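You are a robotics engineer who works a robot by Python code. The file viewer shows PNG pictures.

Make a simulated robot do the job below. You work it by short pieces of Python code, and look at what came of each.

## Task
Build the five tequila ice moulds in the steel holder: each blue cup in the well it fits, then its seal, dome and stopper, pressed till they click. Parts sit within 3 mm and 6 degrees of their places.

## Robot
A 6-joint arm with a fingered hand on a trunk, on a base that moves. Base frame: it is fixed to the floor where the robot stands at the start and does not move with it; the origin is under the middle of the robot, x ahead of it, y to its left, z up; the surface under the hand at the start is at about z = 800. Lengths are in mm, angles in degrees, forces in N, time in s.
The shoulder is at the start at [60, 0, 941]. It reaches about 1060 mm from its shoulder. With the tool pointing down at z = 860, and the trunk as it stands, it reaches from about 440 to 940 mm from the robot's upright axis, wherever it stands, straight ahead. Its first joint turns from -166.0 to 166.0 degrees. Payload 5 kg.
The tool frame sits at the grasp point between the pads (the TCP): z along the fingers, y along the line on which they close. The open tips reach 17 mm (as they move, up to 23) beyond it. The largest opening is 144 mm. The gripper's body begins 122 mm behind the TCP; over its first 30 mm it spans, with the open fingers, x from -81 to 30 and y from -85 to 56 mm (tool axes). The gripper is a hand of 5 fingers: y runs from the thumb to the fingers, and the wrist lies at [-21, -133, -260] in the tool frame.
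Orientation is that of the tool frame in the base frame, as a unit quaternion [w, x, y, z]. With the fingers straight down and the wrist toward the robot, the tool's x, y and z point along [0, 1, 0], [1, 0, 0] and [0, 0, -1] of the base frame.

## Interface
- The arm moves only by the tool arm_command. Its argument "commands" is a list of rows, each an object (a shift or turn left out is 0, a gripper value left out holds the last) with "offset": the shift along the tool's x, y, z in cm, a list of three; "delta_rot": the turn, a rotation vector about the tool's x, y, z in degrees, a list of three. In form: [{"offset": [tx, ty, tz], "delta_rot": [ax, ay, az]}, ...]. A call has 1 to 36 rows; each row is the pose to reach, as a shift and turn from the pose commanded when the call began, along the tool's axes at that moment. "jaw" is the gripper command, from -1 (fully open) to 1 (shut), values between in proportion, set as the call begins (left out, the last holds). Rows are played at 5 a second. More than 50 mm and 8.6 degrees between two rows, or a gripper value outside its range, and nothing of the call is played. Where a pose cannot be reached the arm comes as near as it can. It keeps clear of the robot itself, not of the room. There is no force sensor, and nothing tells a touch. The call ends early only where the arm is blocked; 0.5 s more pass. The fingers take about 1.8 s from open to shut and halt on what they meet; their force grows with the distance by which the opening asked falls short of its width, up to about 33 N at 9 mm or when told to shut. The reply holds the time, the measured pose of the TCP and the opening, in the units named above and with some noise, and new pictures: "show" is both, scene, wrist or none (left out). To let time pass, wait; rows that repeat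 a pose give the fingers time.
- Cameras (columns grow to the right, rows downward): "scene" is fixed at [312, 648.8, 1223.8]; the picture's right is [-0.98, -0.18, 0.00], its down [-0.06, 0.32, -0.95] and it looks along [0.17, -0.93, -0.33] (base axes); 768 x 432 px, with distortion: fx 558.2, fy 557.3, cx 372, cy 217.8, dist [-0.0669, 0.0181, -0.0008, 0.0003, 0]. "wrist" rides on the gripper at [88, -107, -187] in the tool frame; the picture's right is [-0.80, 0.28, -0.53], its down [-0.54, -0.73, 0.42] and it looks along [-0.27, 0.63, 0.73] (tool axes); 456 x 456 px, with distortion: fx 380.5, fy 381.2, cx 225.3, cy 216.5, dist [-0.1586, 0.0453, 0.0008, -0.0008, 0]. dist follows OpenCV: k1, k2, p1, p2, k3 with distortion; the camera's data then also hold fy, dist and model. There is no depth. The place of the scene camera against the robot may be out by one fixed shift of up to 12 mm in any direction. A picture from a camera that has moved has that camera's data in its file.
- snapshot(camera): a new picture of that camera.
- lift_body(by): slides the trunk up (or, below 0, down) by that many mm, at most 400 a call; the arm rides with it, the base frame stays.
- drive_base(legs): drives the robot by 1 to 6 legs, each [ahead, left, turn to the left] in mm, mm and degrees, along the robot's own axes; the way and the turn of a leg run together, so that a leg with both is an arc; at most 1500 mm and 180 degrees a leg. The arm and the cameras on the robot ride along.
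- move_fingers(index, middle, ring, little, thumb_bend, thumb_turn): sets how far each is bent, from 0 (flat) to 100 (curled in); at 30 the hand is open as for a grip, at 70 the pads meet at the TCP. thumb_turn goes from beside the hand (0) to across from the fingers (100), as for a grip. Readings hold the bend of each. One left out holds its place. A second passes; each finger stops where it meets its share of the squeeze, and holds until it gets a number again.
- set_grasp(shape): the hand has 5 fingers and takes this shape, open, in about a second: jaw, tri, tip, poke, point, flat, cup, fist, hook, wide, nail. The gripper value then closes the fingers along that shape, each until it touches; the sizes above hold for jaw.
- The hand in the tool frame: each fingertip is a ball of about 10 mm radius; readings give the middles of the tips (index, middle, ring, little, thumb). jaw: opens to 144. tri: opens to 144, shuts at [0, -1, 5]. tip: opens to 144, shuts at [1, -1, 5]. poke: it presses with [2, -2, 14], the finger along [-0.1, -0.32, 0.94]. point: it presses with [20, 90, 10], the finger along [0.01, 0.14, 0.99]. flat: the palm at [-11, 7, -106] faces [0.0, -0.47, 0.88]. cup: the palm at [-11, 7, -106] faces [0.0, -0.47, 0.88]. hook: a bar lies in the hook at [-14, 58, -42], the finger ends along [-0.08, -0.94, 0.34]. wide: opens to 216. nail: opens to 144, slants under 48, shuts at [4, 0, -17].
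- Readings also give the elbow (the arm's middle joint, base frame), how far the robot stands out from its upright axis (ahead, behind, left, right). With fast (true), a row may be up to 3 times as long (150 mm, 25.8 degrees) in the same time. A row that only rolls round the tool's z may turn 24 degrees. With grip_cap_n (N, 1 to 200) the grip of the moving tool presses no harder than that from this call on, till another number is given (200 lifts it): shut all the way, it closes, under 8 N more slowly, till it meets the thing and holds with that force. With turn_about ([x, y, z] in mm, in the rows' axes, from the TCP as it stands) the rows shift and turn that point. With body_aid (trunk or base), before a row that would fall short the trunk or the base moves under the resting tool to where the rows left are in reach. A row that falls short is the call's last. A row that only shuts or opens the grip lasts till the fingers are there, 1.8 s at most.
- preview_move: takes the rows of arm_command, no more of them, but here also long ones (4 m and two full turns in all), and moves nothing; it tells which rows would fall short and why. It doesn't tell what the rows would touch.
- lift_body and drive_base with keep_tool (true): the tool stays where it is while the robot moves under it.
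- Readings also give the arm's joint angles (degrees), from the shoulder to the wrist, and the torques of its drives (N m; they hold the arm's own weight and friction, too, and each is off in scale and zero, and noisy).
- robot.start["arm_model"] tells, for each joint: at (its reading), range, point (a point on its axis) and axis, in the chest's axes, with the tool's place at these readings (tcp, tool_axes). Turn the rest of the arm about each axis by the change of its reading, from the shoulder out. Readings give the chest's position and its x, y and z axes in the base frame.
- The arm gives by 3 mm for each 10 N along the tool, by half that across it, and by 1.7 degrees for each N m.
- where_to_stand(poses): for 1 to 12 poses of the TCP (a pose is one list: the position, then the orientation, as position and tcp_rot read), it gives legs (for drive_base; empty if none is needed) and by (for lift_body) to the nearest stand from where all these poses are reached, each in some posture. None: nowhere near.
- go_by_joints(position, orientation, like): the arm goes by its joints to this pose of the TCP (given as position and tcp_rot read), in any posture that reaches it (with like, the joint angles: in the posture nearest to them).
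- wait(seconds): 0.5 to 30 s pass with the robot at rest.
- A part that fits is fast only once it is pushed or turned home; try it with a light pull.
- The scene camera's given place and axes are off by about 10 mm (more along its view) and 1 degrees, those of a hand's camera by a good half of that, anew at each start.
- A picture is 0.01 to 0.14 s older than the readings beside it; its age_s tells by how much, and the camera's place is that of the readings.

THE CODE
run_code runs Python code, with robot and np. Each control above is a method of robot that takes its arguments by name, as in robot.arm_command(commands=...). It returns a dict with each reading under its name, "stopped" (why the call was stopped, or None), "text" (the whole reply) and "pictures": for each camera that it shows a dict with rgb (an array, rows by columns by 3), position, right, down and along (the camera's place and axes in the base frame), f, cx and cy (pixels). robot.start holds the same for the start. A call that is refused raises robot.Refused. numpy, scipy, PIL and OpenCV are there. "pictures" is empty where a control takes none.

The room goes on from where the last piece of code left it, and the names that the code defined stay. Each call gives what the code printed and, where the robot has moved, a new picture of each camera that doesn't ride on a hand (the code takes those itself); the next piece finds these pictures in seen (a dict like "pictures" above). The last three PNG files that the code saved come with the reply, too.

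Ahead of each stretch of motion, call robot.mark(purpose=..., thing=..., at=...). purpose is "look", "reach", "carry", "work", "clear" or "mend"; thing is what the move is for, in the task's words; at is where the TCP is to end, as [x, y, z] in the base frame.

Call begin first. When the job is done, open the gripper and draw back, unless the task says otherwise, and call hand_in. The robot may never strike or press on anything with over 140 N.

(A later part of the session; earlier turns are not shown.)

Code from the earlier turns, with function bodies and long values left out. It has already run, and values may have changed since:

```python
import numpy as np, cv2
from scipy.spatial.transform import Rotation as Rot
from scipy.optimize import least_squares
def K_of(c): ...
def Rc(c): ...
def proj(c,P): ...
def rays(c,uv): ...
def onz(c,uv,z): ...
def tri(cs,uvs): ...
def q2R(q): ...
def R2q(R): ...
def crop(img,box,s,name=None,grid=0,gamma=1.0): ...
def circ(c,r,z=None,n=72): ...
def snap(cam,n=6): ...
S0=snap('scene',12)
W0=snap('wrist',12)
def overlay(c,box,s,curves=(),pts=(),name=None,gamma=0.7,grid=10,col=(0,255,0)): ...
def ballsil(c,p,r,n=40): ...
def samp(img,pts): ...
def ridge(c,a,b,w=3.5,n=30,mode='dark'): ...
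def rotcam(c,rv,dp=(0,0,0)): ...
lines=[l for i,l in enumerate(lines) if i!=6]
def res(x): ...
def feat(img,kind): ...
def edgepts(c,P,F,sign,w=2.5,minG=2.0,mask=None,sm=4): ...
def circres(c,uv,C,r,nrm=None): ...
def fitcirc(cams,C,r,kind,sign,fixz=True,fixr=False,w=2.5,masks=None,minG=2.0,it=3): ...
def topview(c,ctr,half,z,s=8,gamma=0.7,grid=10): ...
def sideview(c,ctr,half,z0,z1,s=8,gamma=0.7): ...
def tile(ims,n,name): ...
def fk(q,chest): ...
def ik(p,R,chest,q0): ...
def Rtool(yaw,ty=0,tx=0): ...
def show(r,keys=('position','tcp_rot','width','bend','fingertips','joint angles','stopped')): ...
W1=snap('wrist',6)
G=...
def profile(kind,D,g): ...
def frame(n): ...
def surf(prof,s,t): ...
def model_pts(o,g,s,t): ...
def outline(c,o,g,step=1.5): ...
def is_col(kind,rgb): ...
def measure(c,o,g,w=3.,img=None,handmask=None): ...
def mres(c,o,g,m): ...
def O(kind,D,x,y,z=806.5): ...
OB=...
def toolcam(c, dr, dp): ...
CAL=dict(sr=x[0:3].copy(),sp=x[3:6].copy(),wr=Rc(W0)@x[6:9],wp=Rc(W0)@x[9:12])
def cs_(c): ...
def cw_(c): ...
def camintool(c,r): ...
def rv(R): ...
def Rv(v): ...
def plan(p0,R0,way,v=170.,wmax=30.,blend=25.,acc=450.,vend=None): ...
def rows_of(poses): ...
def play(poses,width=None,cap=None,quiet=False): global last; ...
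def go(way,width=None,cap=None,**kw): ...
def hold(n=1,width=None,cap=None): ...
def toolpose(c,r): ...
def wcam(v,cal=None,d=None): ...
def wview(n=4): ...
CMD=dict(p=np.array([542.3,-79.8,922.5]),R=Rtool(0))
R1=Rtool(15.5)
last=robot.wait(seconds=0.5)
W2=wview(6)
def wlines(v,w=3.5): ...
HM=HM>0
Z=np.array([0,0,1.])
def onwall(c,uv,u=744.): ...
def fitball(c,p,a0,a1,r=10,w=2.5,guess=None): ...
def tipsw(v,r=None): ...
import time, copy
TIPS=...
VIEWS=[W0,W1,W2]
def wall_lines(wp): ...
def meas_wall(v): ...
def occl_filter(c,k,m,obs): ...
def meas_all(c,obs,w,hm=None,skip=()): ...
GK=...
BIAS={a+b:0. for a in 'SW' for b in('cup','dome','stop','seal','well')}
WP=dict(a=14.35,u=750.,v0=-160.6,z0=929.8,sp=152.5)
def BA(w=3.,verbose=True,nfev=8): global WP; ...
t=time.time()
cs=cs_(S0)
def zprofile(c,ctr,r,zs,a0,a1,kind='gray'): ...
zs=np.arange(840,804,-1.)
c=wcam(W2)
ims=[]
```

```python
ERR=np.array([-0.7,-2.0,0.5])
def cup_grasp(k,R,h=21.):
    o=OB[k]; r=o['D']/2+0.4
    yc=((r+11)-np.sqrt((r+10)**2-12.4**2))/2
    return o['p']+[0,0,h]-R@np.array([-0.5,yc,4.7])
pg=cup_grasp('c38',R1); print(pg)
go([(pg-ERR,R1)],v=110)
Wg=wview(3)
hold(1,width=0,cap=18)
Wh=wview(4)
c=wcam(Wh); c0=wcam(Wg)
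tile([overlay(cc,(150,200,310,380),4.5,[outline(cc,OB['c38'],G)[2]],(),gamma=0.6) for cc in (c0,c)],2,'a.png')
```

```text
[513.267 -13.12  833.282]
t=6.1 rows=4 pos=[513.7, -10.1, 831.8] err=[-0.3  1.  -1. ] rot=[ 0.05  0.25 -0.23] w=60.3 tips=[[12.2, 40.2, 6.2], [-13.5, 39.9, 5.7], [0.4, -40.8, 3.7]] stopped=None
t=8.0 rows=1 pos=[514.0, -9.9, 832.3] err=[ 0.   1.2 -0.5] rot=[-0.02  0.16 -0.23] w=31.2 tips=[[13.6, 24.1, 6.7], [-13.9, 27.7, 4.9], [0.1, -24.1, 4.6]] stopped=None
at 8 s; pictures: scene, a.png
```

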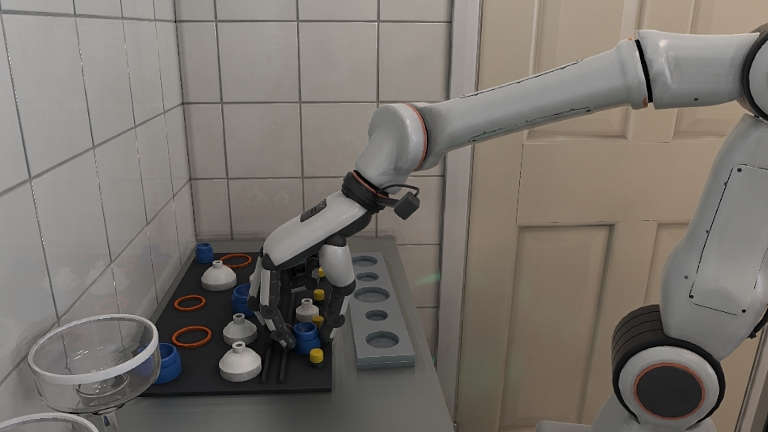

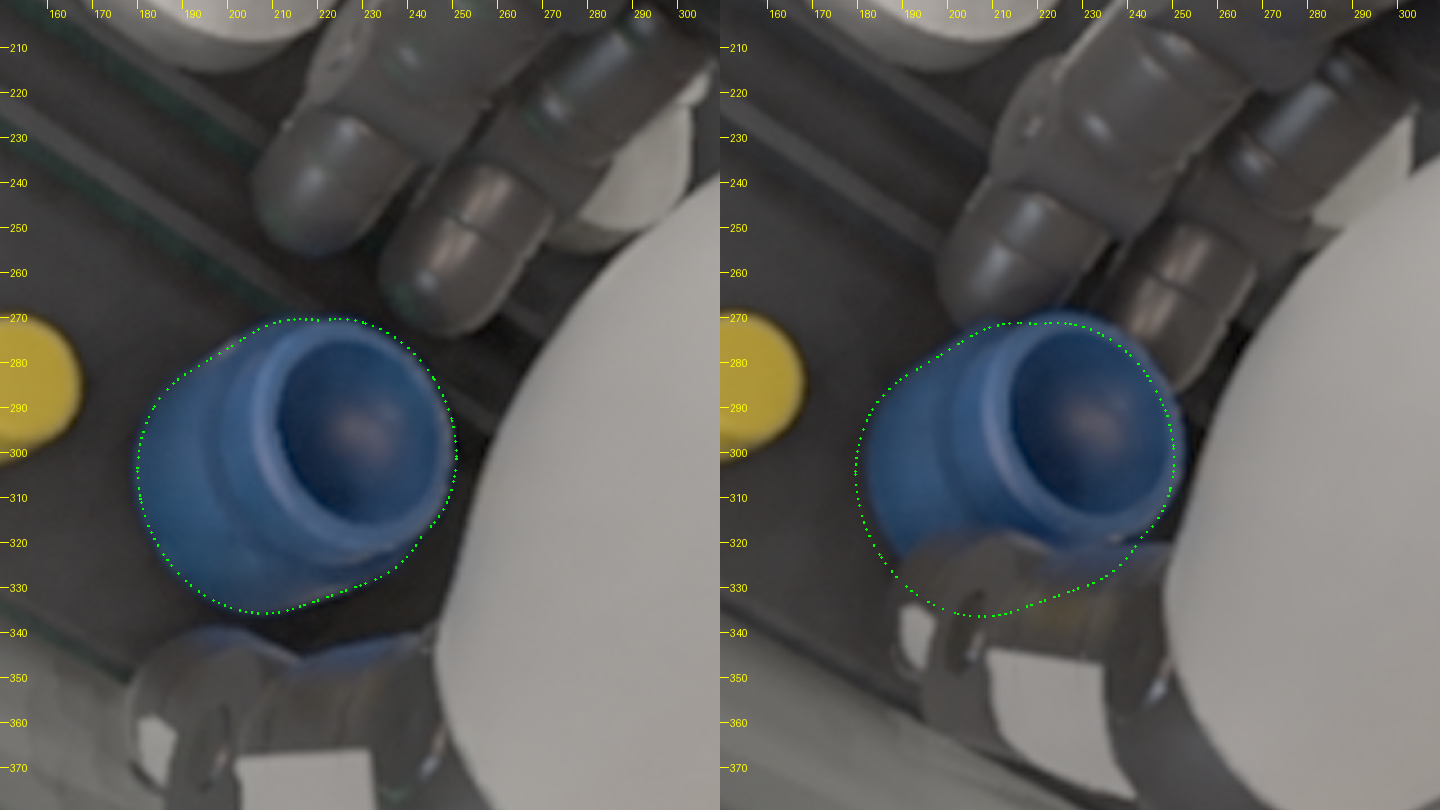

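```python
lib7=r'''
def extra_meas(c,o,g,w=2.5,hm=None):
    """inner circles: the cup's mouth, the dome's hole"""
    if o['kind']=='cup': r,h=o['D']/2-g['mouth'],g['cup_h']
    elif o['kind']=='dome': r,h=g['hole'],o['D']/2+g['dome_h']
    else: return None
    t=np.linspace(0,2*np.pi,60 if o['kind']=='cup' else 24,endpoint=False); P=np.c_[r*np.cos(t),r*np.sin(t),0*t+h]@frame(o.get('n',Z)).T+o['p']
    E,i=edgepts(c,P,feat(c['rgb'],'gray'),1,w,3.)
    if len(E)<6: return None
    ok=is_col(o['kind'],samp(c['rgb'],E+1.5*(E-E.mean(0))/np.linalg.norm(E-E.mean(0),axis=1)[:,None]))
    return E[ok] if ok.sum()>5 else None
def extra_res(c,o,g,E):
    if o['kind']=='cup': r,h=o['D']/2-g['mouth'],g['cup_h']
    else: r,h=g['hole'],o['D']/2+g['dome_h']
    n=frame(o.get('n',Z))[:,2]; return circres(c,E,o['p']+n*h,r,n)
def fitpose(cams,o,sp=(5,5,5),st=8.,w=(5,3,2,2),hms=None,extra=True,verbose=True,wts=None):
    """cams: list of ('W'|'S', camera). sp, st: prior spreads of place (mm) and tilt (deg)"""
    o=dict(o); p0=o['p'].copy(); n0=np.array(o.get('n',Z),float); t0=np.degrees(n0[:2]/n0[2]); x=np.r_[p0,t0]
    mk=lambda x:dict(o,p=x[:3].copy(),n=np.r_[np.radians(x[3:]),1]/np.linalg.norm(np.r_[np.radians(x[3:]),1]))
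    for ww in w:
        oo=mk(x); Ms=[measure(c,oo,G,ww if nm=='W' else min(ww,2.5),handmask=None if hms is None else hms[i]) for i,(nm,c) in enumerate(cams)]
        Ex=[extra_meas(c,oo,G,min(ww,3)) if extra and nm=='W' and ww<4 else None for nm,c in cams]
        def res(x):
            oo=mk(x); r=[]
            for (nm,c),m,E in zip(cams,Ms,Ex):
                k=1. if nm=='W' else 0.5
                if m and m['n']: r.append(k*(mres(c,oo,G,m)-BIAS[nm+o['kind']])/0.4)
                if E is not None: r.append(k*extra_res(c,oo,G,E)/0.5)
            nr=sum(len(a) for a in r)
            return np.concatenate(r+[(x[:3]-p0)/sp,(x[3:]-t0)/st]),nr
        for it in range(8):
            r,nr=res(x); J=np.array([(res(x+1e-3*e)[0]-r)/1e-3 for e in np.eye(5)]).T
            wt=np.ones(len(r)); wt[:nr]=0.5/(1+(r[:nr]/max(0.8,ww*1.5*0.6**it))**2); H=J.T@(J*wt[:,None]); x=x-np.linalg.solve(H,J.T@(wt*r))
    oo=mk(x); oo['sd']=np.sqrt(np.diag(np.linalg.inv(H))); oo['M']=Ms; oo['Ex']=Ex
    if verbose: print(o['kind'],o['D'],'p',x[:3].round(2),'tilt',x[3:].round(1),'sd',oo['sd'].round(2),'n',[0 if m is None else m['n'] for m in Ms],'med px',round(float(np.median(np.abs(r[:nr]))*.4),2) if nr else None)
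    return oo
def localcam(v,keys,w=(3,2),verbose=True,obs=None,hm=None):
    """refine the tool's pose of a wrist view from things whose places are known"""
    obs=obs or OB; d=np.zeros(6)
    for ww in w:
        c=wcam(v,d=d); MM=meas_all(c,{k:obs[k] for k in keys},ww,HM if hm is None else hm)
        def res(d):
            c=wcam(v,d=d); r=[(mres(c,obs[k],G,m)-BIAS['W'+obs[k]['kind']])/0.6 for k,m in MM.items()]; nr=sum(len(a) for a in r)
            return np.concatenate(r+[d/[.6,.6,.6,.1,.1,.1]]),nr
        for it in range(6):
            r,nr=res(d); J=np.array([(res(d+1e-3*e)[0]-r)/1e-3 for e in np.eye(6)]).T
            wt=np.ones(len(r)); wt[:nr]=0.5/(1+(r[:nr]/max(0.6,3*0.6**it))**2); d=d-np.linalg.solve(J.T@(J*wt[:,None]),J.T@(wt*r))
    v['d']=d
    if verbose: print('view d',d.round(2),{k:(m['n'],round(float(np.median(np.abs(mres(wcam(v),obs[k],G,m)-BIAS['W'+obs[k]['kind']]))),2)) for k,m in MM.items()})
    return wcam(v)
def tpose(v):
    d=v.get('d',np.zeros(6)); return v['tp']+d[:3],Rv(d[3:])@v['tR']
def intool(v,o):
    p,R=tpose(v); return dict(o,p=R.T@(o['p']-p),n=R.T@np.array(o.get('n',Z)))
def inworld(v,o):
    p,R=tpose(v); return dict(o,p=R@o['p']+p,n=R@o['n'])
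def look(c,objs,ctr,half=60,s=6,name=None,gamma=0.6):
    u=proj(c,ctr)[0].astype(int)
    return overlay(c,(u[0]-half,u[1]-half,u[0]+half,u[1]+half),s,[outline(c,o,G)[2] for o in objs],(),name,gamma=gamma,grid=20)
'''
exec(lib7); open('lib.py','a').write(lib7)
G['mouth']=6.; G['hole']=4.
for v,k in [(Wg,'c38'),(W2,'c38'),(W2,'c50'),(W1,'c56'),(W1,'c38'),(W2,'d50'),(W1,'d44'),(W1,'d32')]:
    c=wcam(v); E=extra_meas(c,OB[k],G); o=OB[k]; h=G['cup_h'] if o['kind']=='cup' else o['D']/2+G['dome_h']
    f=least_squares(lambda x:circres(c,E,o['p']+[0,0,x[1]],x[0]),[o['D']/2-6 if o['kind']=='cup' else 4,h],loss='cauchy',f_scale=.3); print(k,len(E),(o['D']/2-f.x[0]).round(2),f.x.round(2),h)
localcam(Wh,['p1','d50','c50','w44'])
oh=fitpose([('W',wcam(Wh))],OB['c38'],sp=(3,3,1),st=3); HELD=intool(Wh,oh); print(HELD['p'],HELD['n'])
robot.mark(purpose='carry',thing='blue cup (38 mm) to its well',at=[471,-232,835])
tgt=OB['w38']['p']+[0,0,12]-R1@HELD['p']
go([(CMD['p']+[0,0,48],None),(tgt+[0,0,22],R1),(tgt,R1)],blend=40)
W3=wview(5); S3=snap('scene',5); W3['gone']=('c38',)
c=wcam(W3); oh=inworld(W3,HELD)
overlay(c,(0,100,456,456),3,[outline(c,o,G)[2] for o in [oh]+[OB[k] for k in ['w44','w32','w56','w38','w50','p2','p3','p4','d32']]],(),'a.png',grid=50,gamma=0.65)
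look(cs_(S3),[oh,OB['w38']],oh['p'],40,8,'b.png');
```

```text
c38 59 5.84 [13.16 29.57] 29.440615667452267
c38 60 5.86 [13.14 30.78] 29.440615667452267
c50 41 5.92 [19.08 30.45] 29.440615667452267
c56 59 6.07 [21.93 30.18] 29.440615667452267
c38 60 5.95 [13.05 31.22] 29.440615667452267
d50 24 20.85 [ 4.15 35.51] 36.433770081186665
d44 24 17.73 [ 4.27 32.63] 33.433770081186665
d32 24 11.79 [ 4.21 26.41] 27.433770081186665
view d [-0.66 -0.47  0.28  0.02 -0.04  0.01] {'p1': (59, 0.07), 'd50': (80, 0.14), 'c50': (106, 0.19), 'w44': (13, 0.12)}
cup 38 p [516.83 -13.97 807.57] tilt [1.5 0.4] sd [0.33 0.13 0.43 0.39 0.33] n [94] med px 0.2
[-4.01   2.981 24.89 ] [ 0.001  0.026 -1.   ]
t=10.5 rows=10 pos=[467.6, -231.7, 857.3] err=[-1.7 -0.9  1.6] rot=[ 0.07  0.09 -0.23] w=31.5 tips=[[11.7, 22.8, 6.3], [-11.9, 27.1, 5.4], [1.0, -25.8, 3.9]] stopped=None
at 10 s; pictures: scene, a.png, b.png
```

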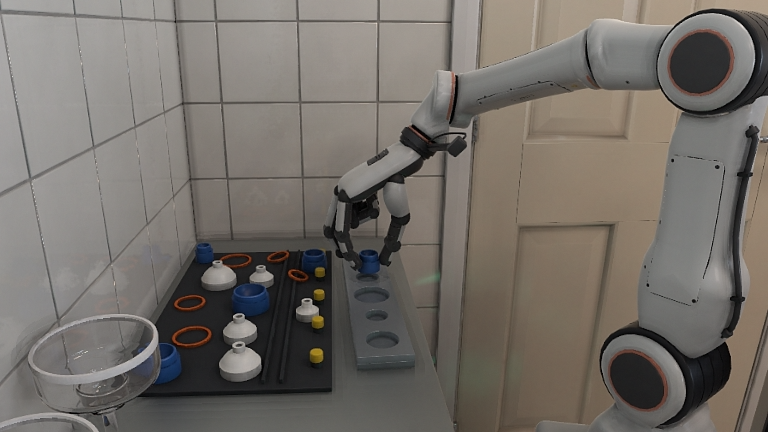

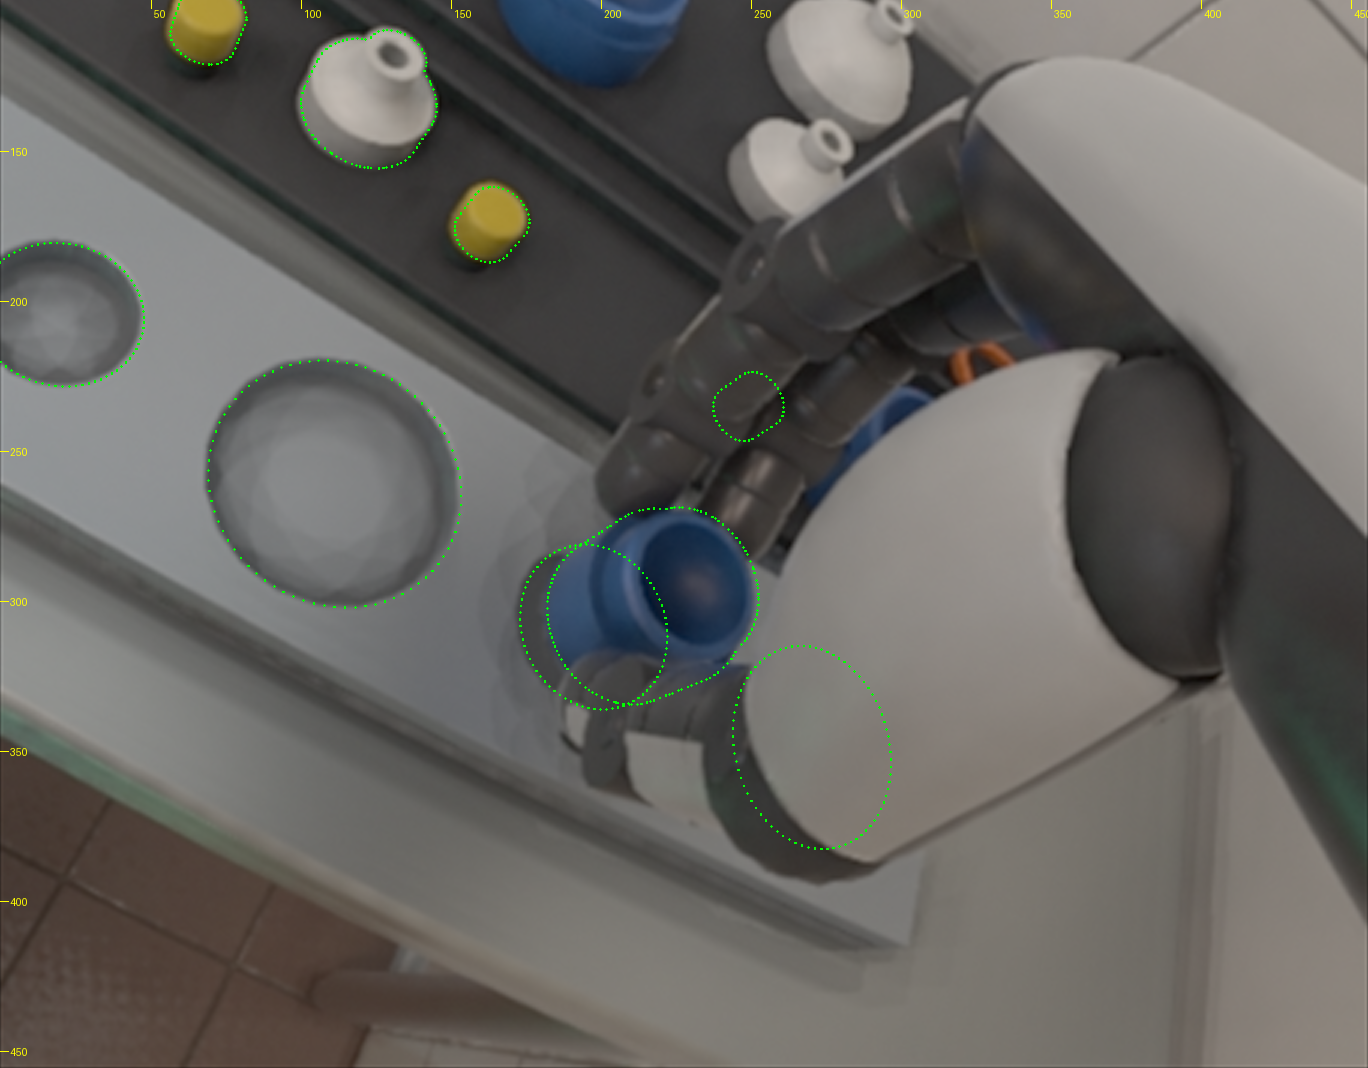

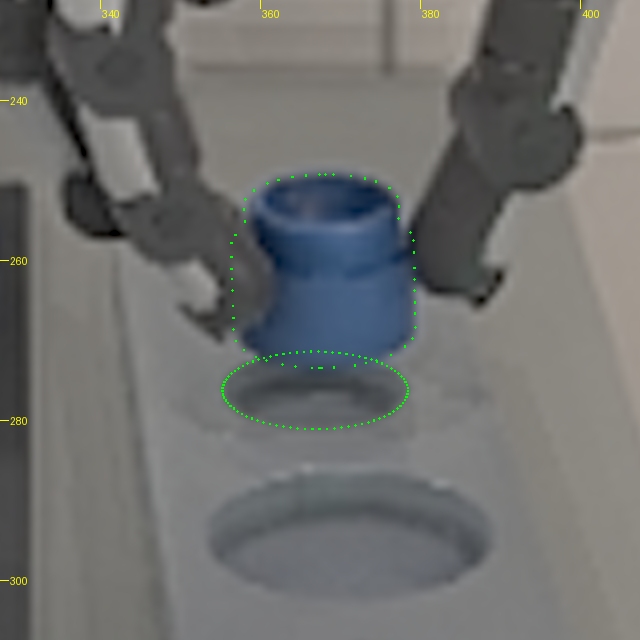

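```python
G['mouth']=5.95; G['hole']=4.2
Wg['gone']=(); VIEWS+= [Wg,W3]
BA(2.5)
print([ (v['tp']+v['d'][:3]-v['cmd'][0]).round(1) for v in (W2,Wg,W3)])
oh=fitpose([('W',wcam(W3)),('S',cs_(S3))],inworld(W3,HELD),sp=(3,3,2),st=4); HELD=intool(W3,oh); print(HELD['p'],HELD['n'])
ohw=fitpose([('W',wcam(W3))],oh,sp=(3,3,2),st=4)
print('to go',OB['w38']['p']-oh['p'])
tile([look(wcam(W3),[oh,OB['w38']],oh['p']+[0,0,10],55,6),look(cs_(S3),[oh,OB['w38']],oh['p'],33,10)],2,'a.png')
```

```text
c56:50/0.13 c38:42/0.14 c44:30/0.22 c32:40/0.24 d50:64/0.25 d44:36/0.12 d56:56/0.26 d38:35/0.19 d32:30/0.21 s50:160/0.09 s44:160/0.12 s56:115/0.12 p1:17/0.15 p2:9/0.20 p3:24/0.12 p4:9/0.06 w44:80/0.12 w32:80/0.08 w56:80/0.11 w38:80/0.10 w50:80/0.11 
c56:96/0.11 c38:83/0.14 c50:92/0.11 d50:62/0.06 d44:77/0.10 d38:31/0.13 d32:63/0.12 s50:160/0.09 s44:123/0.16 p1:9/0.15 p2:36/0.10 w32:26/0.12 w56:7/0.07 w50:21/0.09 
c56:57/0.11 c38:106/0.13 c44:25/0.09 c50:110/0.11 d50:100/0.08 d44:88/0.11 d32:53/0.16 s50:160/0.09 s44:53/0.09 p1:24/0.20 p2:46/0.12 p5:23/0.08 w32:10/0.11 w50:17/0.07 
c38:105/0.10 c44:50/0.19 c50:99/0.17 d50:91/0.08 d38:8/0.06 p1:51/0.07 p3:19/0.14 p4:31/0.08 w44:36/0.16 
c38:80/0.17 c50:106/0.16 d50:80/0.16 p1:59/0.08 p3:52/0.12 p4:30/0.04 w44:13/0.13 
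c56:108/0.14 d50:12/1.08 d44:76/0.12 d56:67/0.31 d38:23/0.14 d32:68/0.15 s50:132/0.20 s44:160/0.11 p2:50/0.09 p3:44/0.10 w32:56/0.15 w56:80/0.17 w38:43/0.25 
L0:15/0.05 L1:29/0.01 L2:26/-0.03 L4:22/0.02 L5:18/0.07 L0:6/-0.14 L1:18/0.00 L2:24/-0.07 L4:15/-0.09 L0:9/-0.06 L1:25/0.03 L4:13/-0.05 L1:20/-0.10 L4:11/0.01 L2:13/0.04 L3:13/-0.03 L4:14/-0.05 S 0 4 [0.3 0.1]; S 0 0 [0.4 0.3]; S 1 4 [0.3 0.1]; S 2 4 [-0.6 -0.2]; S 2 0 [-0.2 -0.3]; W 0 0 [-0.8  0.4]; W 0 1 [ 0.3 -0.3]; W 0 2 [-1.2 -0.7]; W 2 0 [ 0.8 -0.5]; W 2 1 [ 1.6 -2.3]; W 2 4 [-1.1  1.7]; W 1 1 [-0.1  0.6]; 
CAL {'sr': array([-0.435,  0.303, -0.315]), 'sp': array([ -1.447, -21.524,  -3.171]), 'wr': array([ 0.114, -0.08 , -0.127]), 'wp': array([ 0.597, -3.376, -9.582])} sd [0.03 0.03 0.13 1.71 1.44 0.84 0.06 0.05 0.13 0.59 0.48 0.55 0.53 0.52]
{'zm': 807.43, 'zh': 818.66, 'cup_dr': 0.47, 'cup_h': 29.6, 'cup_sh': 20.49, 'col0': 3.0, 'col1': 2.5, 'dome_dr': 1.28, 'sk': 11.64, 'dome_h': 11.25, 'st_r': 8.2, 'st_top': 19.52, 'st_bot': 8.41, 'seal_dr': -0.3, 'cord': 2.15, 'well_dr': 0.97, 'mouth': 5.95, 'hole': 4.2}
{'Scup': -0.18, 'Sdome': 0.13, 'Sstop': -0.09, 'Sseal': 0.28, 'Swell': -0.0, 'Wcup': -0.2, 'Wdome': 0.26, 'Wstop': 0.13, 'Wseal': 0.32, 'Wwell': 0.01}
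{'a': 14.31, 'u': 751.0, 'v0': -159.88, 'z0': 929.35, 'sp': 154.84}
[[-0.35  0.14 -0.13 -0.08  0.12 -0.01]
 [ 0.24 -0.04  0.47 -0.06 -0.04  0.03]
 [ 0.04  0.46 -0.86  0.1  -0.02 -0.02]
 [ 0.08 -0.01  0.7   0.02 -0.05 -0.  ]
 [ 0.   -0.53 -0.18  0.04  0.05 -0.  ]]
{'c56': [634.8, -107.9], 'c38': [515.2, -12.8], 'c44': [579.4, -276.6], 'c32': [792.7, -270.5], 'c50': [680.8, 83.1], 'd50': [583.7, 54.6], 'd44': [615.8, -20.9], 'd56': [722.0, -181.3], 'd38': [650.4, -196.1], 'd32': [539.6, -97.2], 's50': [682.5, -4.7], 's44': [734.8, -99.3], 's56': [733.6, -274.8], 'p1': [490.6, 25.8], 'p2': [512.4, -59.6], 'p3': [534.0, -144.7], 'p4': [555.5, -230.0], 'p5': [577.5, -315.0], 'w44': [414.1, -34.8], 'w32': [433.7, -101.0], 'w56': [453.3, -167.1], 'w38': [472.8, -233.5], 'w50': [492.4, -299.3]}
[array([-0.5, -1.9, -0.4]), array([-0.6,  0.5, -0.4]), array([-1.7, -1.5,  1.5])]
cup 38 p [ 471.32 -235.33  831.23] tilt [1.5 0.2] sd [0.29 0.12 0.37 0.4  0.32] n [91, 44] med px 0.2
[-4.019  2.859 25.923] [-0.     0.025 -1.   ]
cup 38 p [ 472.27 -235.51  829.82] tilt [ 1.5 -0.1] sd [0.36 0.13 0.48 0.39 0.33] n [90] med px 0.18
to go [  1.45    1.778 -12.568]
at 10 s; pictures: a.png
```

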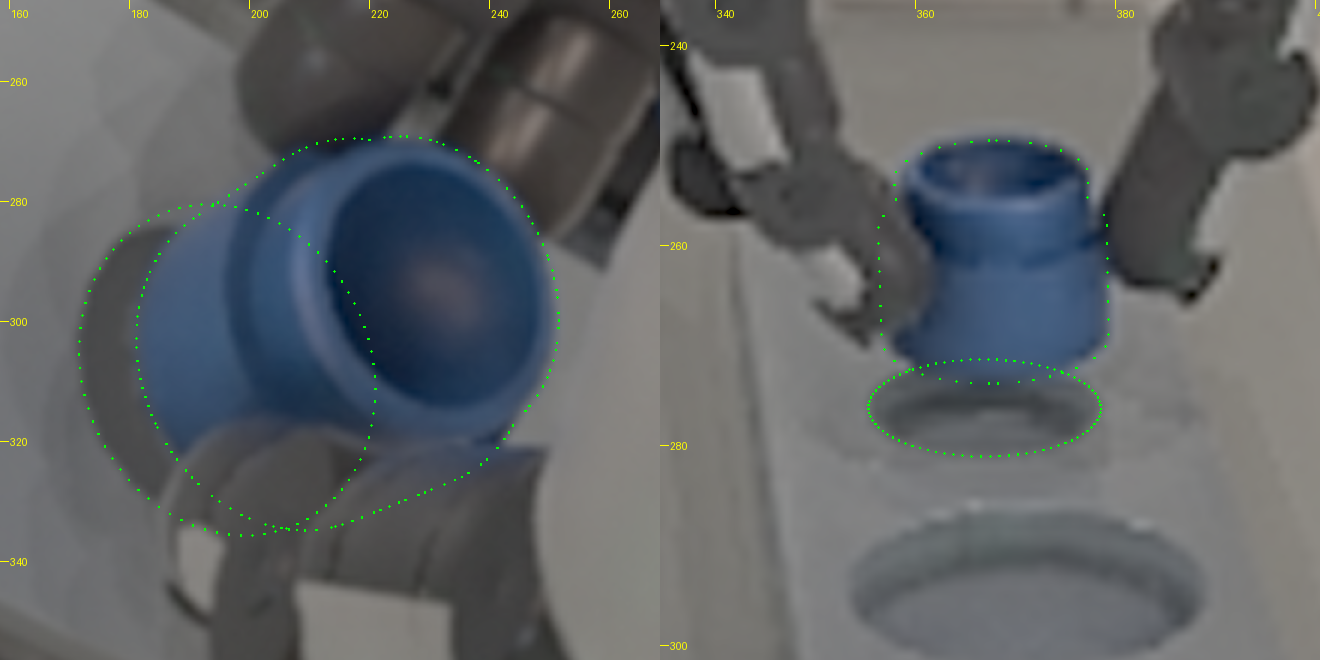

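```python
_=fitpose([('W',wcam(Wg))],OB['c38'],sp=(3,3,2),st=4); print(OB['c38']['p'])
_=fitpose([('W',wcam(W2))],OB['c38'],sp=(3,3,2),st=4)
def align(n):
    n=np.array(n)/np.linalg.norm(n); a=np.cross(n,Z); s=np.linalg.norm(a)
    return np.eye(3) if s<1e-9 else Rot.from_rotvec(a/s*np.arcsin(s)).as_matrix()
def cmd_for(v,o,target,level=1.0):
    """command that takes the held part o (as seen in view v) to target, set level"""
    p,R=tpose(v); A=Rv(level*rv(align(o['n'])))
    newp=np.array(target)+A@(p-o['p'])
    return CMD['p']+(newp-p), A@CMD['R']
p,R=cmd_for(W3,oh,OB['w38']['p']+[0,0,2.0],0.7); print(p-CMD['p'])
go([(p,R)],v=40)
W4=wview(4); S4=snap('scene',4)
localcam(W4,['w32','w56','w38','p2','p3','d32','c56'])
print('track',(tpose(W4)[0]-CMD['p']).round(1))
oh=fitpose([('W',wcam(W4)),('S',cs_(S4))],inworld(W4,HELD),sp=(1,1,1),st=2); print(intool(W4,oh)['p'])
print('to go',OB['w38']['p']-oh['p'])
tile([look(wcam(W4),[oh,OB['w38']],oh['p']+[0,0,10],55,6),look(cs_(S4),[oh,OB['w38']],oh['p'],33,10)],2,'a.png')
```

```text
cup 38 p [515.2  -12.89 807.06] tilt [ 1.2 -0.2] sd [0.22 0.13 0.38 0.33 0.28] n [129] med px 0.21
[515.182 -12.813 807.427]
cup 38 p [515.2  -12.81 807.11] tilt [ 1.  -0.4] sd [0.26 0.14 0.56 0.37 0.31] n [108] med px 0.17
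[  0.962   1.714 -10.636]
t=11.3 rows=2 pos=[469.8, -230.4, 846.1] err=[-0.5 -1.3  1. ] rot=[ 0.1  -0.11 -0.13] w=31.4 tips=[[12.8, 22.8, 6.8], [-12.6, 27.1, 4.1], [1.0, -25.8, 3.9]] stopped=None
view d [ 0.03  0.31  0.44 -0.    0.1  -0.04] {'w32': (55, 0.19), 'w56': (80, 0.2), 'w38': (35, 0.71), 'p2': (51, 0.12), 'p3': (46, 0.08), 'd32': (72, 0.15), 'c56': (113, 0.19)}
track [-0.7 -1.1  1.6]
cup 38 p [ 473.85 -233.47  820.89] tilt [0.5 0.8] sd [0.27 0.13 0.33 0.38 0.32] n [91, 43] med px 0.21
[-4.254  2.728 25.868]
to go [-1.08  -0.083 -2.234]
at 11 s; pictures: scene, a.png
```

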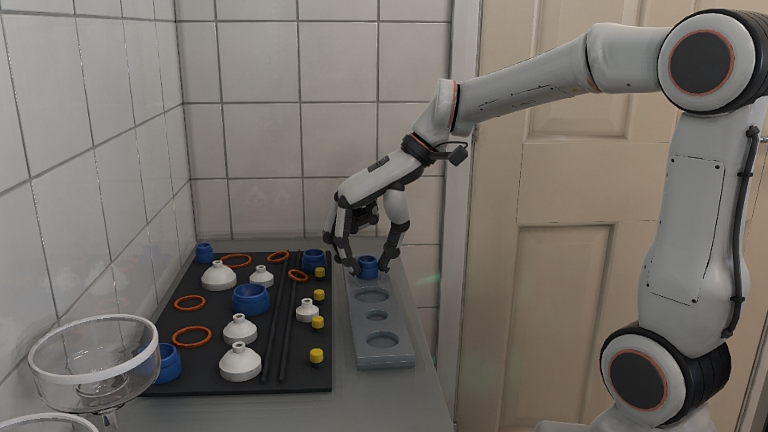

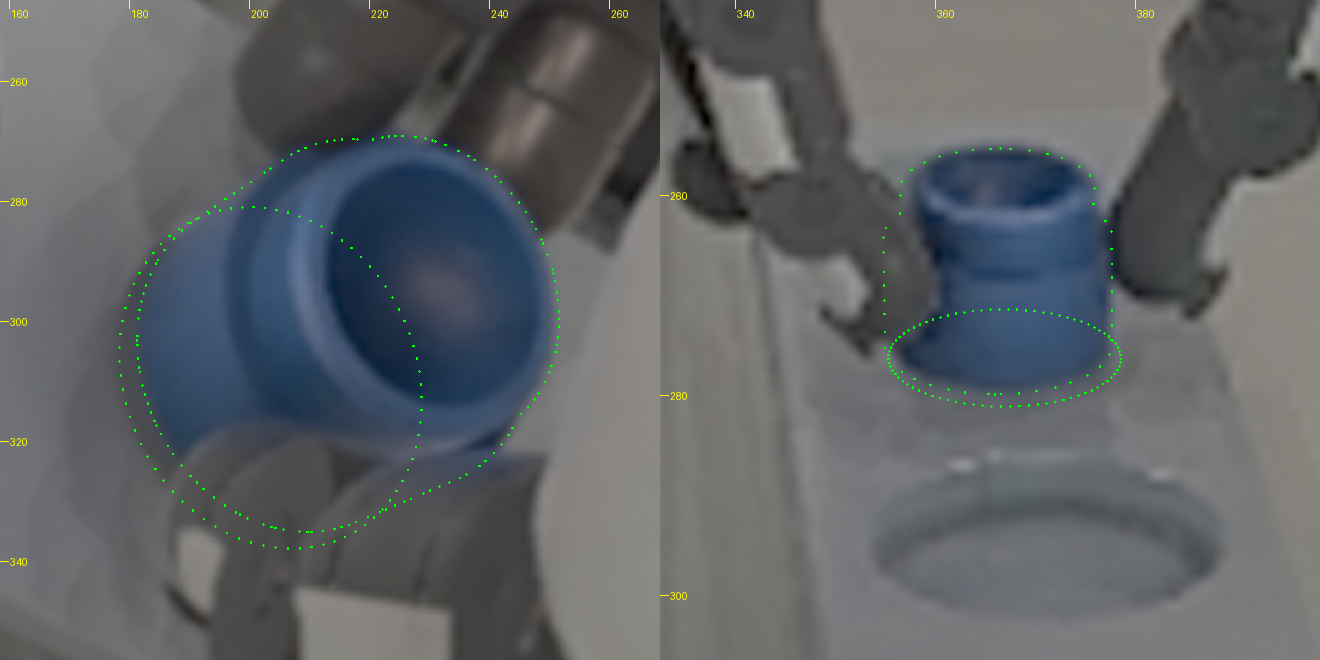

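```python
G['mouth_h']=30.4
lib7=lib7.replace("r,h=o['D']/2-g['mouth'],g['cup_h']","r,h=o['D']/2-g['mouth'],g['mouth_h']").replace("r,h=g['hole'],o['D']/2+g['dome_h']","r,h=g['hole'],o['D']/2+g['dome_h']-0.7"); exec(lib7)
p=CMD['p']+[-1.0,-0.1,0]
play([(p+[0,0,-1],CMD['R']),(p+[0,0,-4],CMD['R']),(p+[0,0,-8],CMD['R'])]); print(last['joint torques'])
W5=wview(4); S5=snap('scene',4)
localcam(W5,['w32','w56','p2','p3','d32','c56'])
print('track',(tpose(W5)[0]-CMD['p']).round(1))
oh=fitpose([('W',wcam(W5)),('S',cs_(S5))],inworld(W5,HELD),sp=(1,1,1),st=2); print(intool(W5,oh)['p'])
print('to go',OB['w38']['p']-oh['p'])
tile([look(wcam(W5),[oh,OB['w38']],oh['p']+[0,0,10],55,6),look(cs_(S5),[],oh['p'],33,10)],2,'a.png')
```

```text
t=12.2 rows=3 pos=[469.5, -230.2, 838.9] err=[ 0.2 -1.   1.8] rot=[ 0.1  -0.11 -0.13] w=31.4 tips=[[12.8, 22.8, 6.8], [-12.6, 27.1, 4.1], [1.0, -25.8, 3.9]] stopped=None
[-0.48, -18.09, 0.16, -16.23, 2.15, 0.23, 0.22]
view d [-0.01  0.59  0.41  0.02  0.07 -0.05] {'w32': (57, 0.12), 'w56': (80, 0.2), 'p2': (52, 0.13), 'p3': (46, 0.07), 'd32': (71, 0.14), 'c56': (116, 0.2)}
track [-0.1 -0.4  2.2]
cup 38 p [ 473.42 -232.85  813.62] tilt [-0.5  1.3] sd [0.44 0.21 0.42 0.48 0.4 ] n [70, 27] med px 0.22
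[-4.248  2.714 25.655]
to go [-0.646 -0.704  5.04 ]
at 12 s; pictures: scene, a.png
```

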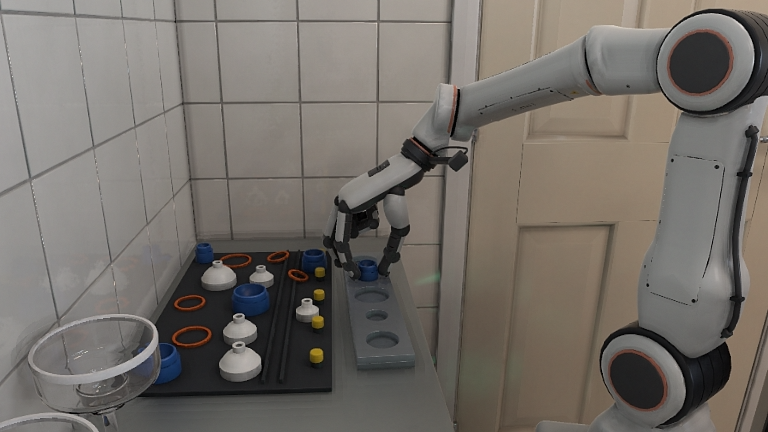

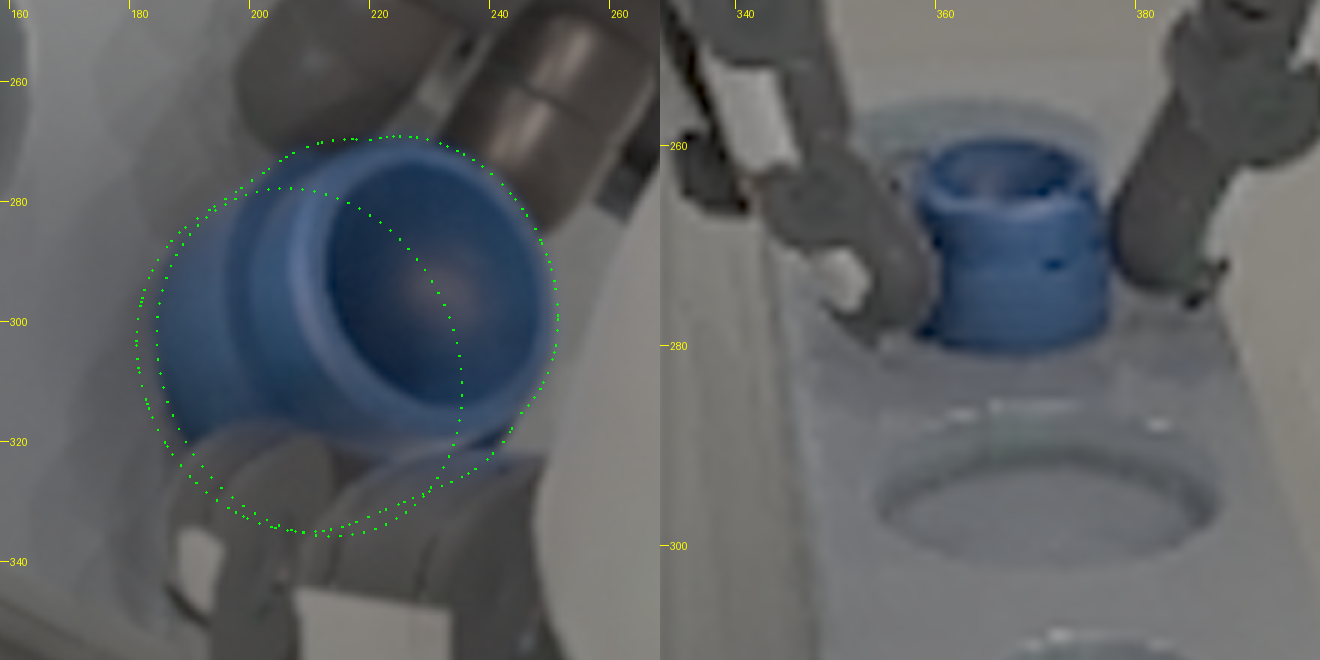

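```python
def jac(q,chest):
    p,R,_=fk(q,chest); J=[]
    for i in (0,1,3,4,5,6):
        qq=np.array(q,float); qq[i]+=0.01; a,B,_=fk(qq,chest); J.append(np.r_[(a-p)/1000,np.radians(rv(B@R.T))]/np.radians(0.01))
    return np.array(J).T
def force(r,r0):
    """force on the hand from the change of the drive torques"""
    J=jac(r['joint angles'],np.array(r['chest position'])); dt=(np.array(r['joint torques'])-r0['joint torques'])[[0,1,3,4,5,6]]
    return -np.linalg.lstsq(J[:3].T,dt,rcond=None)[0]
r0=last
robot.mark(purpose='work',thing='press the blue cup (38 mm) home',at=[469,-230,833])
p=CMD['p']+[-0.5,-0.4,0]
play([(p+[0,0,-3],CMD['R']),(p+[0,0,-6],CMD['R']),(p+[0,0,-9.5],CMD['R'])]); print(last['joint torques'],force(last,r0))
W6=wview(4); S6=snap('scene',4)
localcam(W6,['w32','w56','p2','p3','d32','c56'])
print('track',(tpose(W6)[0]-CMD['p']).round(1))
def inwell_mask(c,k):
    # pixels near the well's rim, where the holder hides the cup's foot
    m=np.zeros(c['rgb'].shape[:2],np.uint8); o=OB[k]
    for dz in (0,-4,-8,-12):
        P=circ(o['p']+[0,0,dz],o['D']/2+1,n=90); v=c['position']-o['p']; P=P[(P-o['p'])[:,:2]@v[:2]>-0.2*np.linalg.norm(v[:2])*o['D']/2]
        for u in proj(c,P): cv2.circle(m,(int(round(u[0])),int(round(u[1]))),3 if c['f']<400 else 2,1,-1)
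    return m>0
cams=[('W',wcam(W6)),('S',cs_(S6))]
oh=fitpose(cams,inworld(W6,HELD),sp=(2,2,2),st=1,hms=[inwell_mask(c,'w38') for n,c in cams]); print(intool(W6,oh)['p'])
print('to go',OB['w38']['p']-oh['p'])
tile([look(wcam(W6),[oh],oh['p']+[0,0,10],55,6),look(cs_(S6),[],oh['p']+[0,0,10],33,10)],2,'a.png')
```

```text
t=13.2 rows=3 pos=[468.3, -231.4, 837.9] err=[-0.5 -1.8 10.3] rot=[-0.07  0.6  -0.39] w=31.2 tips=[[12.8, 22.8, 6.8], [-12.6, 27.7, 4.6], [2.5, -25.5, 4.2]] stopped=None
[-1.17, -8.08, 0.51, -8.32, 0.5, -0.73, -0.13] [-5.523  1.032 21.807]
view d [ 0.    0.63  0.04 -0.01  0.01 -0.04] {'w32': (57, 0.11), 'w56': (80, 0.11), 'p2': (52, 0.16), 'p3': (47, 0.08), 'd32': (71, 0.17), 'c56': (114, 0.19)}
track [-0.5 -1.4  9.9]
cup 38 p [ 472.3  -234.09  812.07] tilt [1.  0.7] sd [0.52 0.32 0.54 0.46 0.51] n [52, 22] med px 0.16
[-4.112  2.884 25.422]
to go [0.467 0.543 6.586]
at 13 s; pictures: scene, a.png
```

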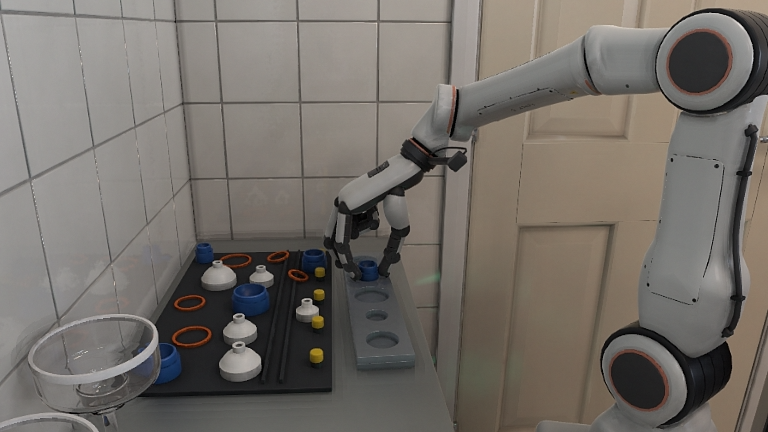

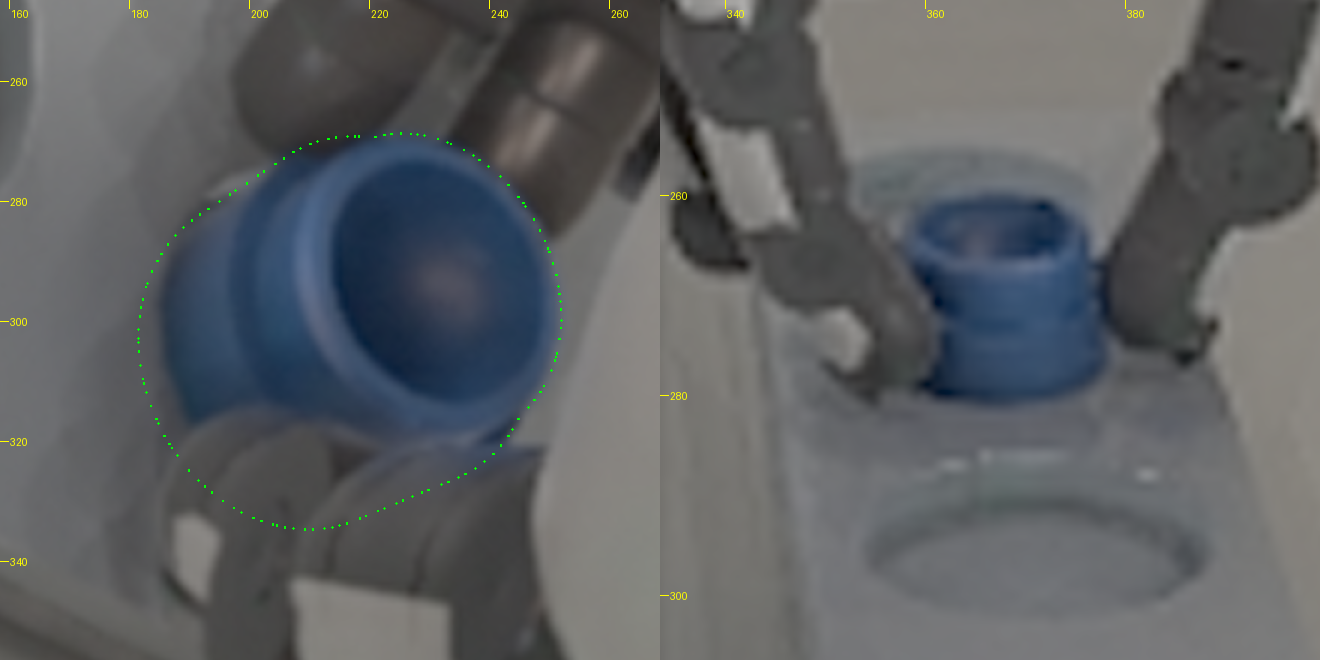

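```python
cs=cs_(S6); p,R=tpose(W6); print(p)
def ontoolx(c,uv,x,p,R):
    d=rays(c,uv); n=R[:,0]; t=((p+n*x-c['position'])@n)/(d@n); P=c['position']+d*t[:,None]; return (P-p)@R,P
print(ontoolx(cs,[(354.9,280.8)],12.8+4,p,R)); print(ontoolx(cs,[(386,276.8)],2.5+4,p,R))
p3,R3=tpose(W3); print(ontoolx(cs_(S3),[(355.2,270)],12+4,p3,R3),ontoolx(cs_(S3),[(387.3,265.5)],1+4,p3,R3))
# depth of the wells in the wrist view
zs=np.arange(821,803,-1.); print(zs)
for v in (W3,W4,W6):
    for k in ('w56','w32'): print(k,zprofile(wcam(v),OB[k]['p'],OB[k]['D']/2+.9,zs,160,200).round(0))
tile([crop(S6['rgb'],(338,250,400,290),12,None,10,0.6),crop(S5['rgb'],(338,250,400,290),12,None,10,0.6)],2,'a.png')
look(wcam(W6),[],OB['w56']['p'],70,7,'b.png');
```

```text
[ 468.233 -230.94   837.469]
(array([[16.8  , 25.435, 17.458]]), array([[ 488.576, -208.06 ,  820.246]]))
(array([[  6.5  , -28.193,  16.019]]), array([[ 439.457, -231.946,  821.201]]))
(array([[16.   , 25.985, 17.904]]), array([[ 488.392, -209.957,  839.277]])) (array([[  5.   , -29.228,  16.253]]), array([[ 438.015, -235.086,  840.979]]))
[821. 820. 819. 818. 817. 816. 815. 814. 813. 812. 811. 810. 809. 808. 807. 806. 805. 804.]
w56 [100.  97.  84.  65.  54.  51.  50.  49.  48.  46.  45.  44.  44.  45.  47.  51.  55.  59.]
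w32 [106.  96.  75.  55.  46.  44.  43.  41.  39.  37.  36.  39.  41.  44.  45.  47.  50.  54.]
w56 [103. 101.  86.  67.  56.  54.  53.  51.  50.  48.  47.  45.  45.  46.  49.  53.  57.  61.]
w32 [111. 103.  80.  58.  49.  47.  45.  42.  40.  38.  37.  39.  43.  45.  47.  49.  53.  58.]
w56 [101.  99.  86.  67.  56.  53.  51.  50.  49.  47.  45.  44.  44.  45.  48.  52.  57.  61.]
w32 [110. 101.  78.  57.  49.  47.  45.  42.  40.  38.  37.  39.  42.  44.  46.  49.  53.  58.]
at 13 s; pictures: a.png, b.png
```

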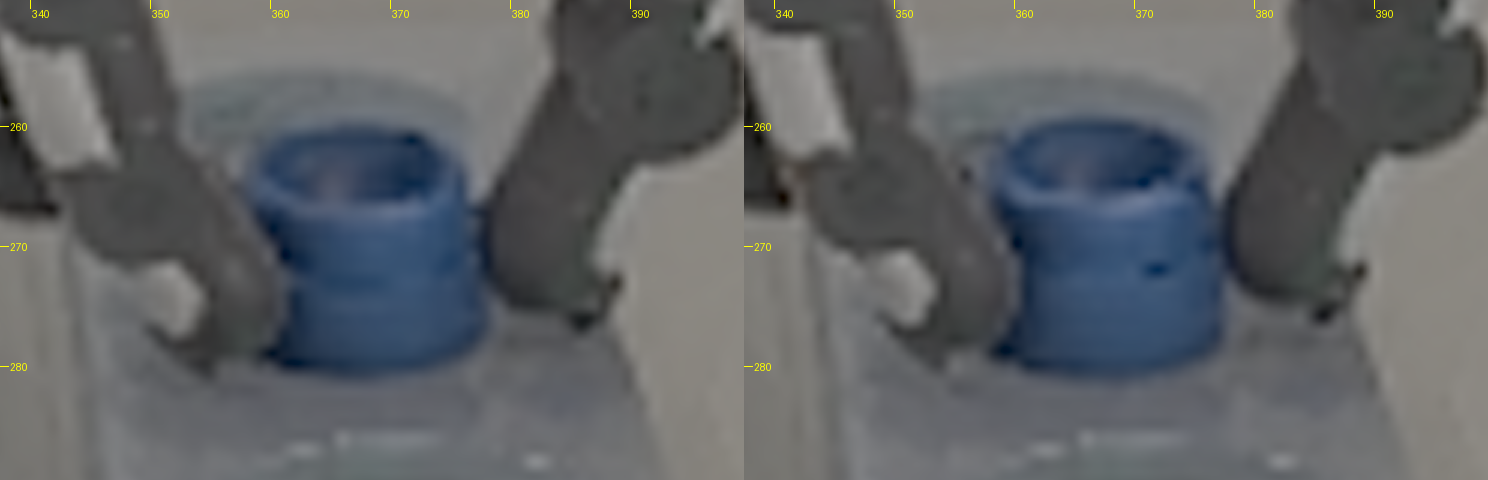

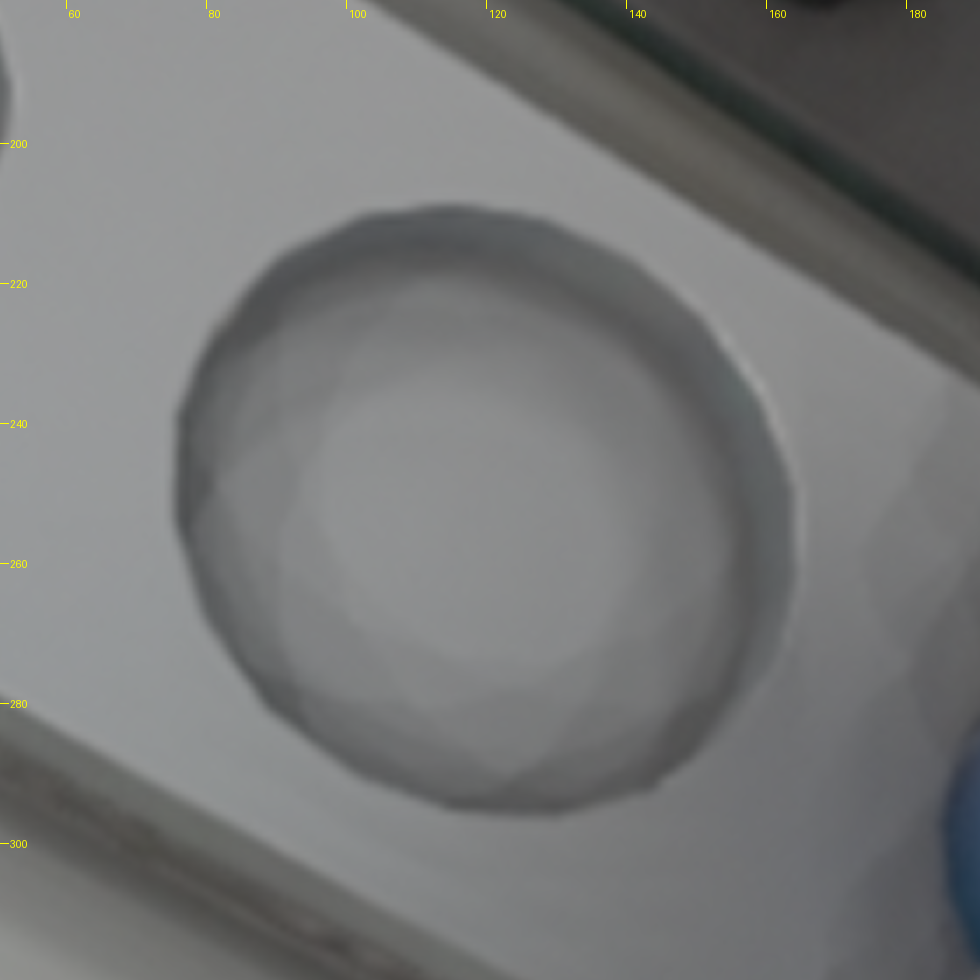

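```python
robot.mark(purpose='clear',thing='blue cup (38 mm)',at=[469,-231,843])
p=CMD['p']
play([(p+[0,0,5],CMD['R']),(p+[0,0,8.5],CMD['R'])]); print(force(last,r0))
hold(1,width=52)
W7=wview(4); S7=snap('scene',4)
localcam(W7,['w32','w56','p2','p3','d32','c56'])
cams=[('W',wcam(W7)),('S',cs_(S7))]
o7=fitpose(cams,dict(oh,n=Z),sp=(2,2,3),st=1,hms=[inwell_mask(c,'w38') for n,c in cams])
o7=fitpose(cams,dict(OB['c38'],p=np.r_[OB['w38']['p'][:2],o7['p'][2]]),sp=(.4,.4,3),st=.5,hms=[inwell_mask(c,'w38') for n,c in cams])
tile([look(wcam(W7),[o7],oh['p']+[0,0,10],55,6),look(cs_(S7),[o7],oh['p']+[0,0,10],33,10)],2,'a.png')
```

```text
t=13.8 rows=2 pos=[468.1, -231.1, 838.1] err=[-0.7 -1.5  2. ] rot=[ 0.11  0.46 -0.06] w=30.7 tips=[[12.8, 22.8, 6.8], [-12.6, 27.7, 4.6], [0.9, -25.2, 4.1]] stopped=None
[ 0.164 -0.046  1.541]
t=15.5 rows=1 pos=[468.9, -230.5, 837.5] err=[ 0.1 -0.9  1.4] rot=[ 0.2  -0.18 -0.29] w=55.0 tips=[[12.1, 36.4, 4.6], [-11.7, 36.7, 4.8], [0.0, -37.9, 4.9]] stopped=None
view d [-0.14 -0.19 -0.61 -0.04  0.08 -0.01] {'w32': (57, 0.17), 'w56': (80, 0.17), 'p2': (52, 0.16), 'p3': (47, 0.13), 'd32': (74, 0.14), 'c56': (115, 0.19)}
cup 38 p [ 473.06 -233.47  809.43] tilt [ 0.7 -0.6] sd [0.46 0.27 0.47 0.43 0.45] n [61, 25] med px 0.16
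cup 38 p [ 473.   -233.52  809.59] tilt [ 0.5 -0.3] sd [0.28 0.18 0.33 0.32 0.33] n [61, 25] med px 0.17
at 16 s; pictures: scene, a.png
```

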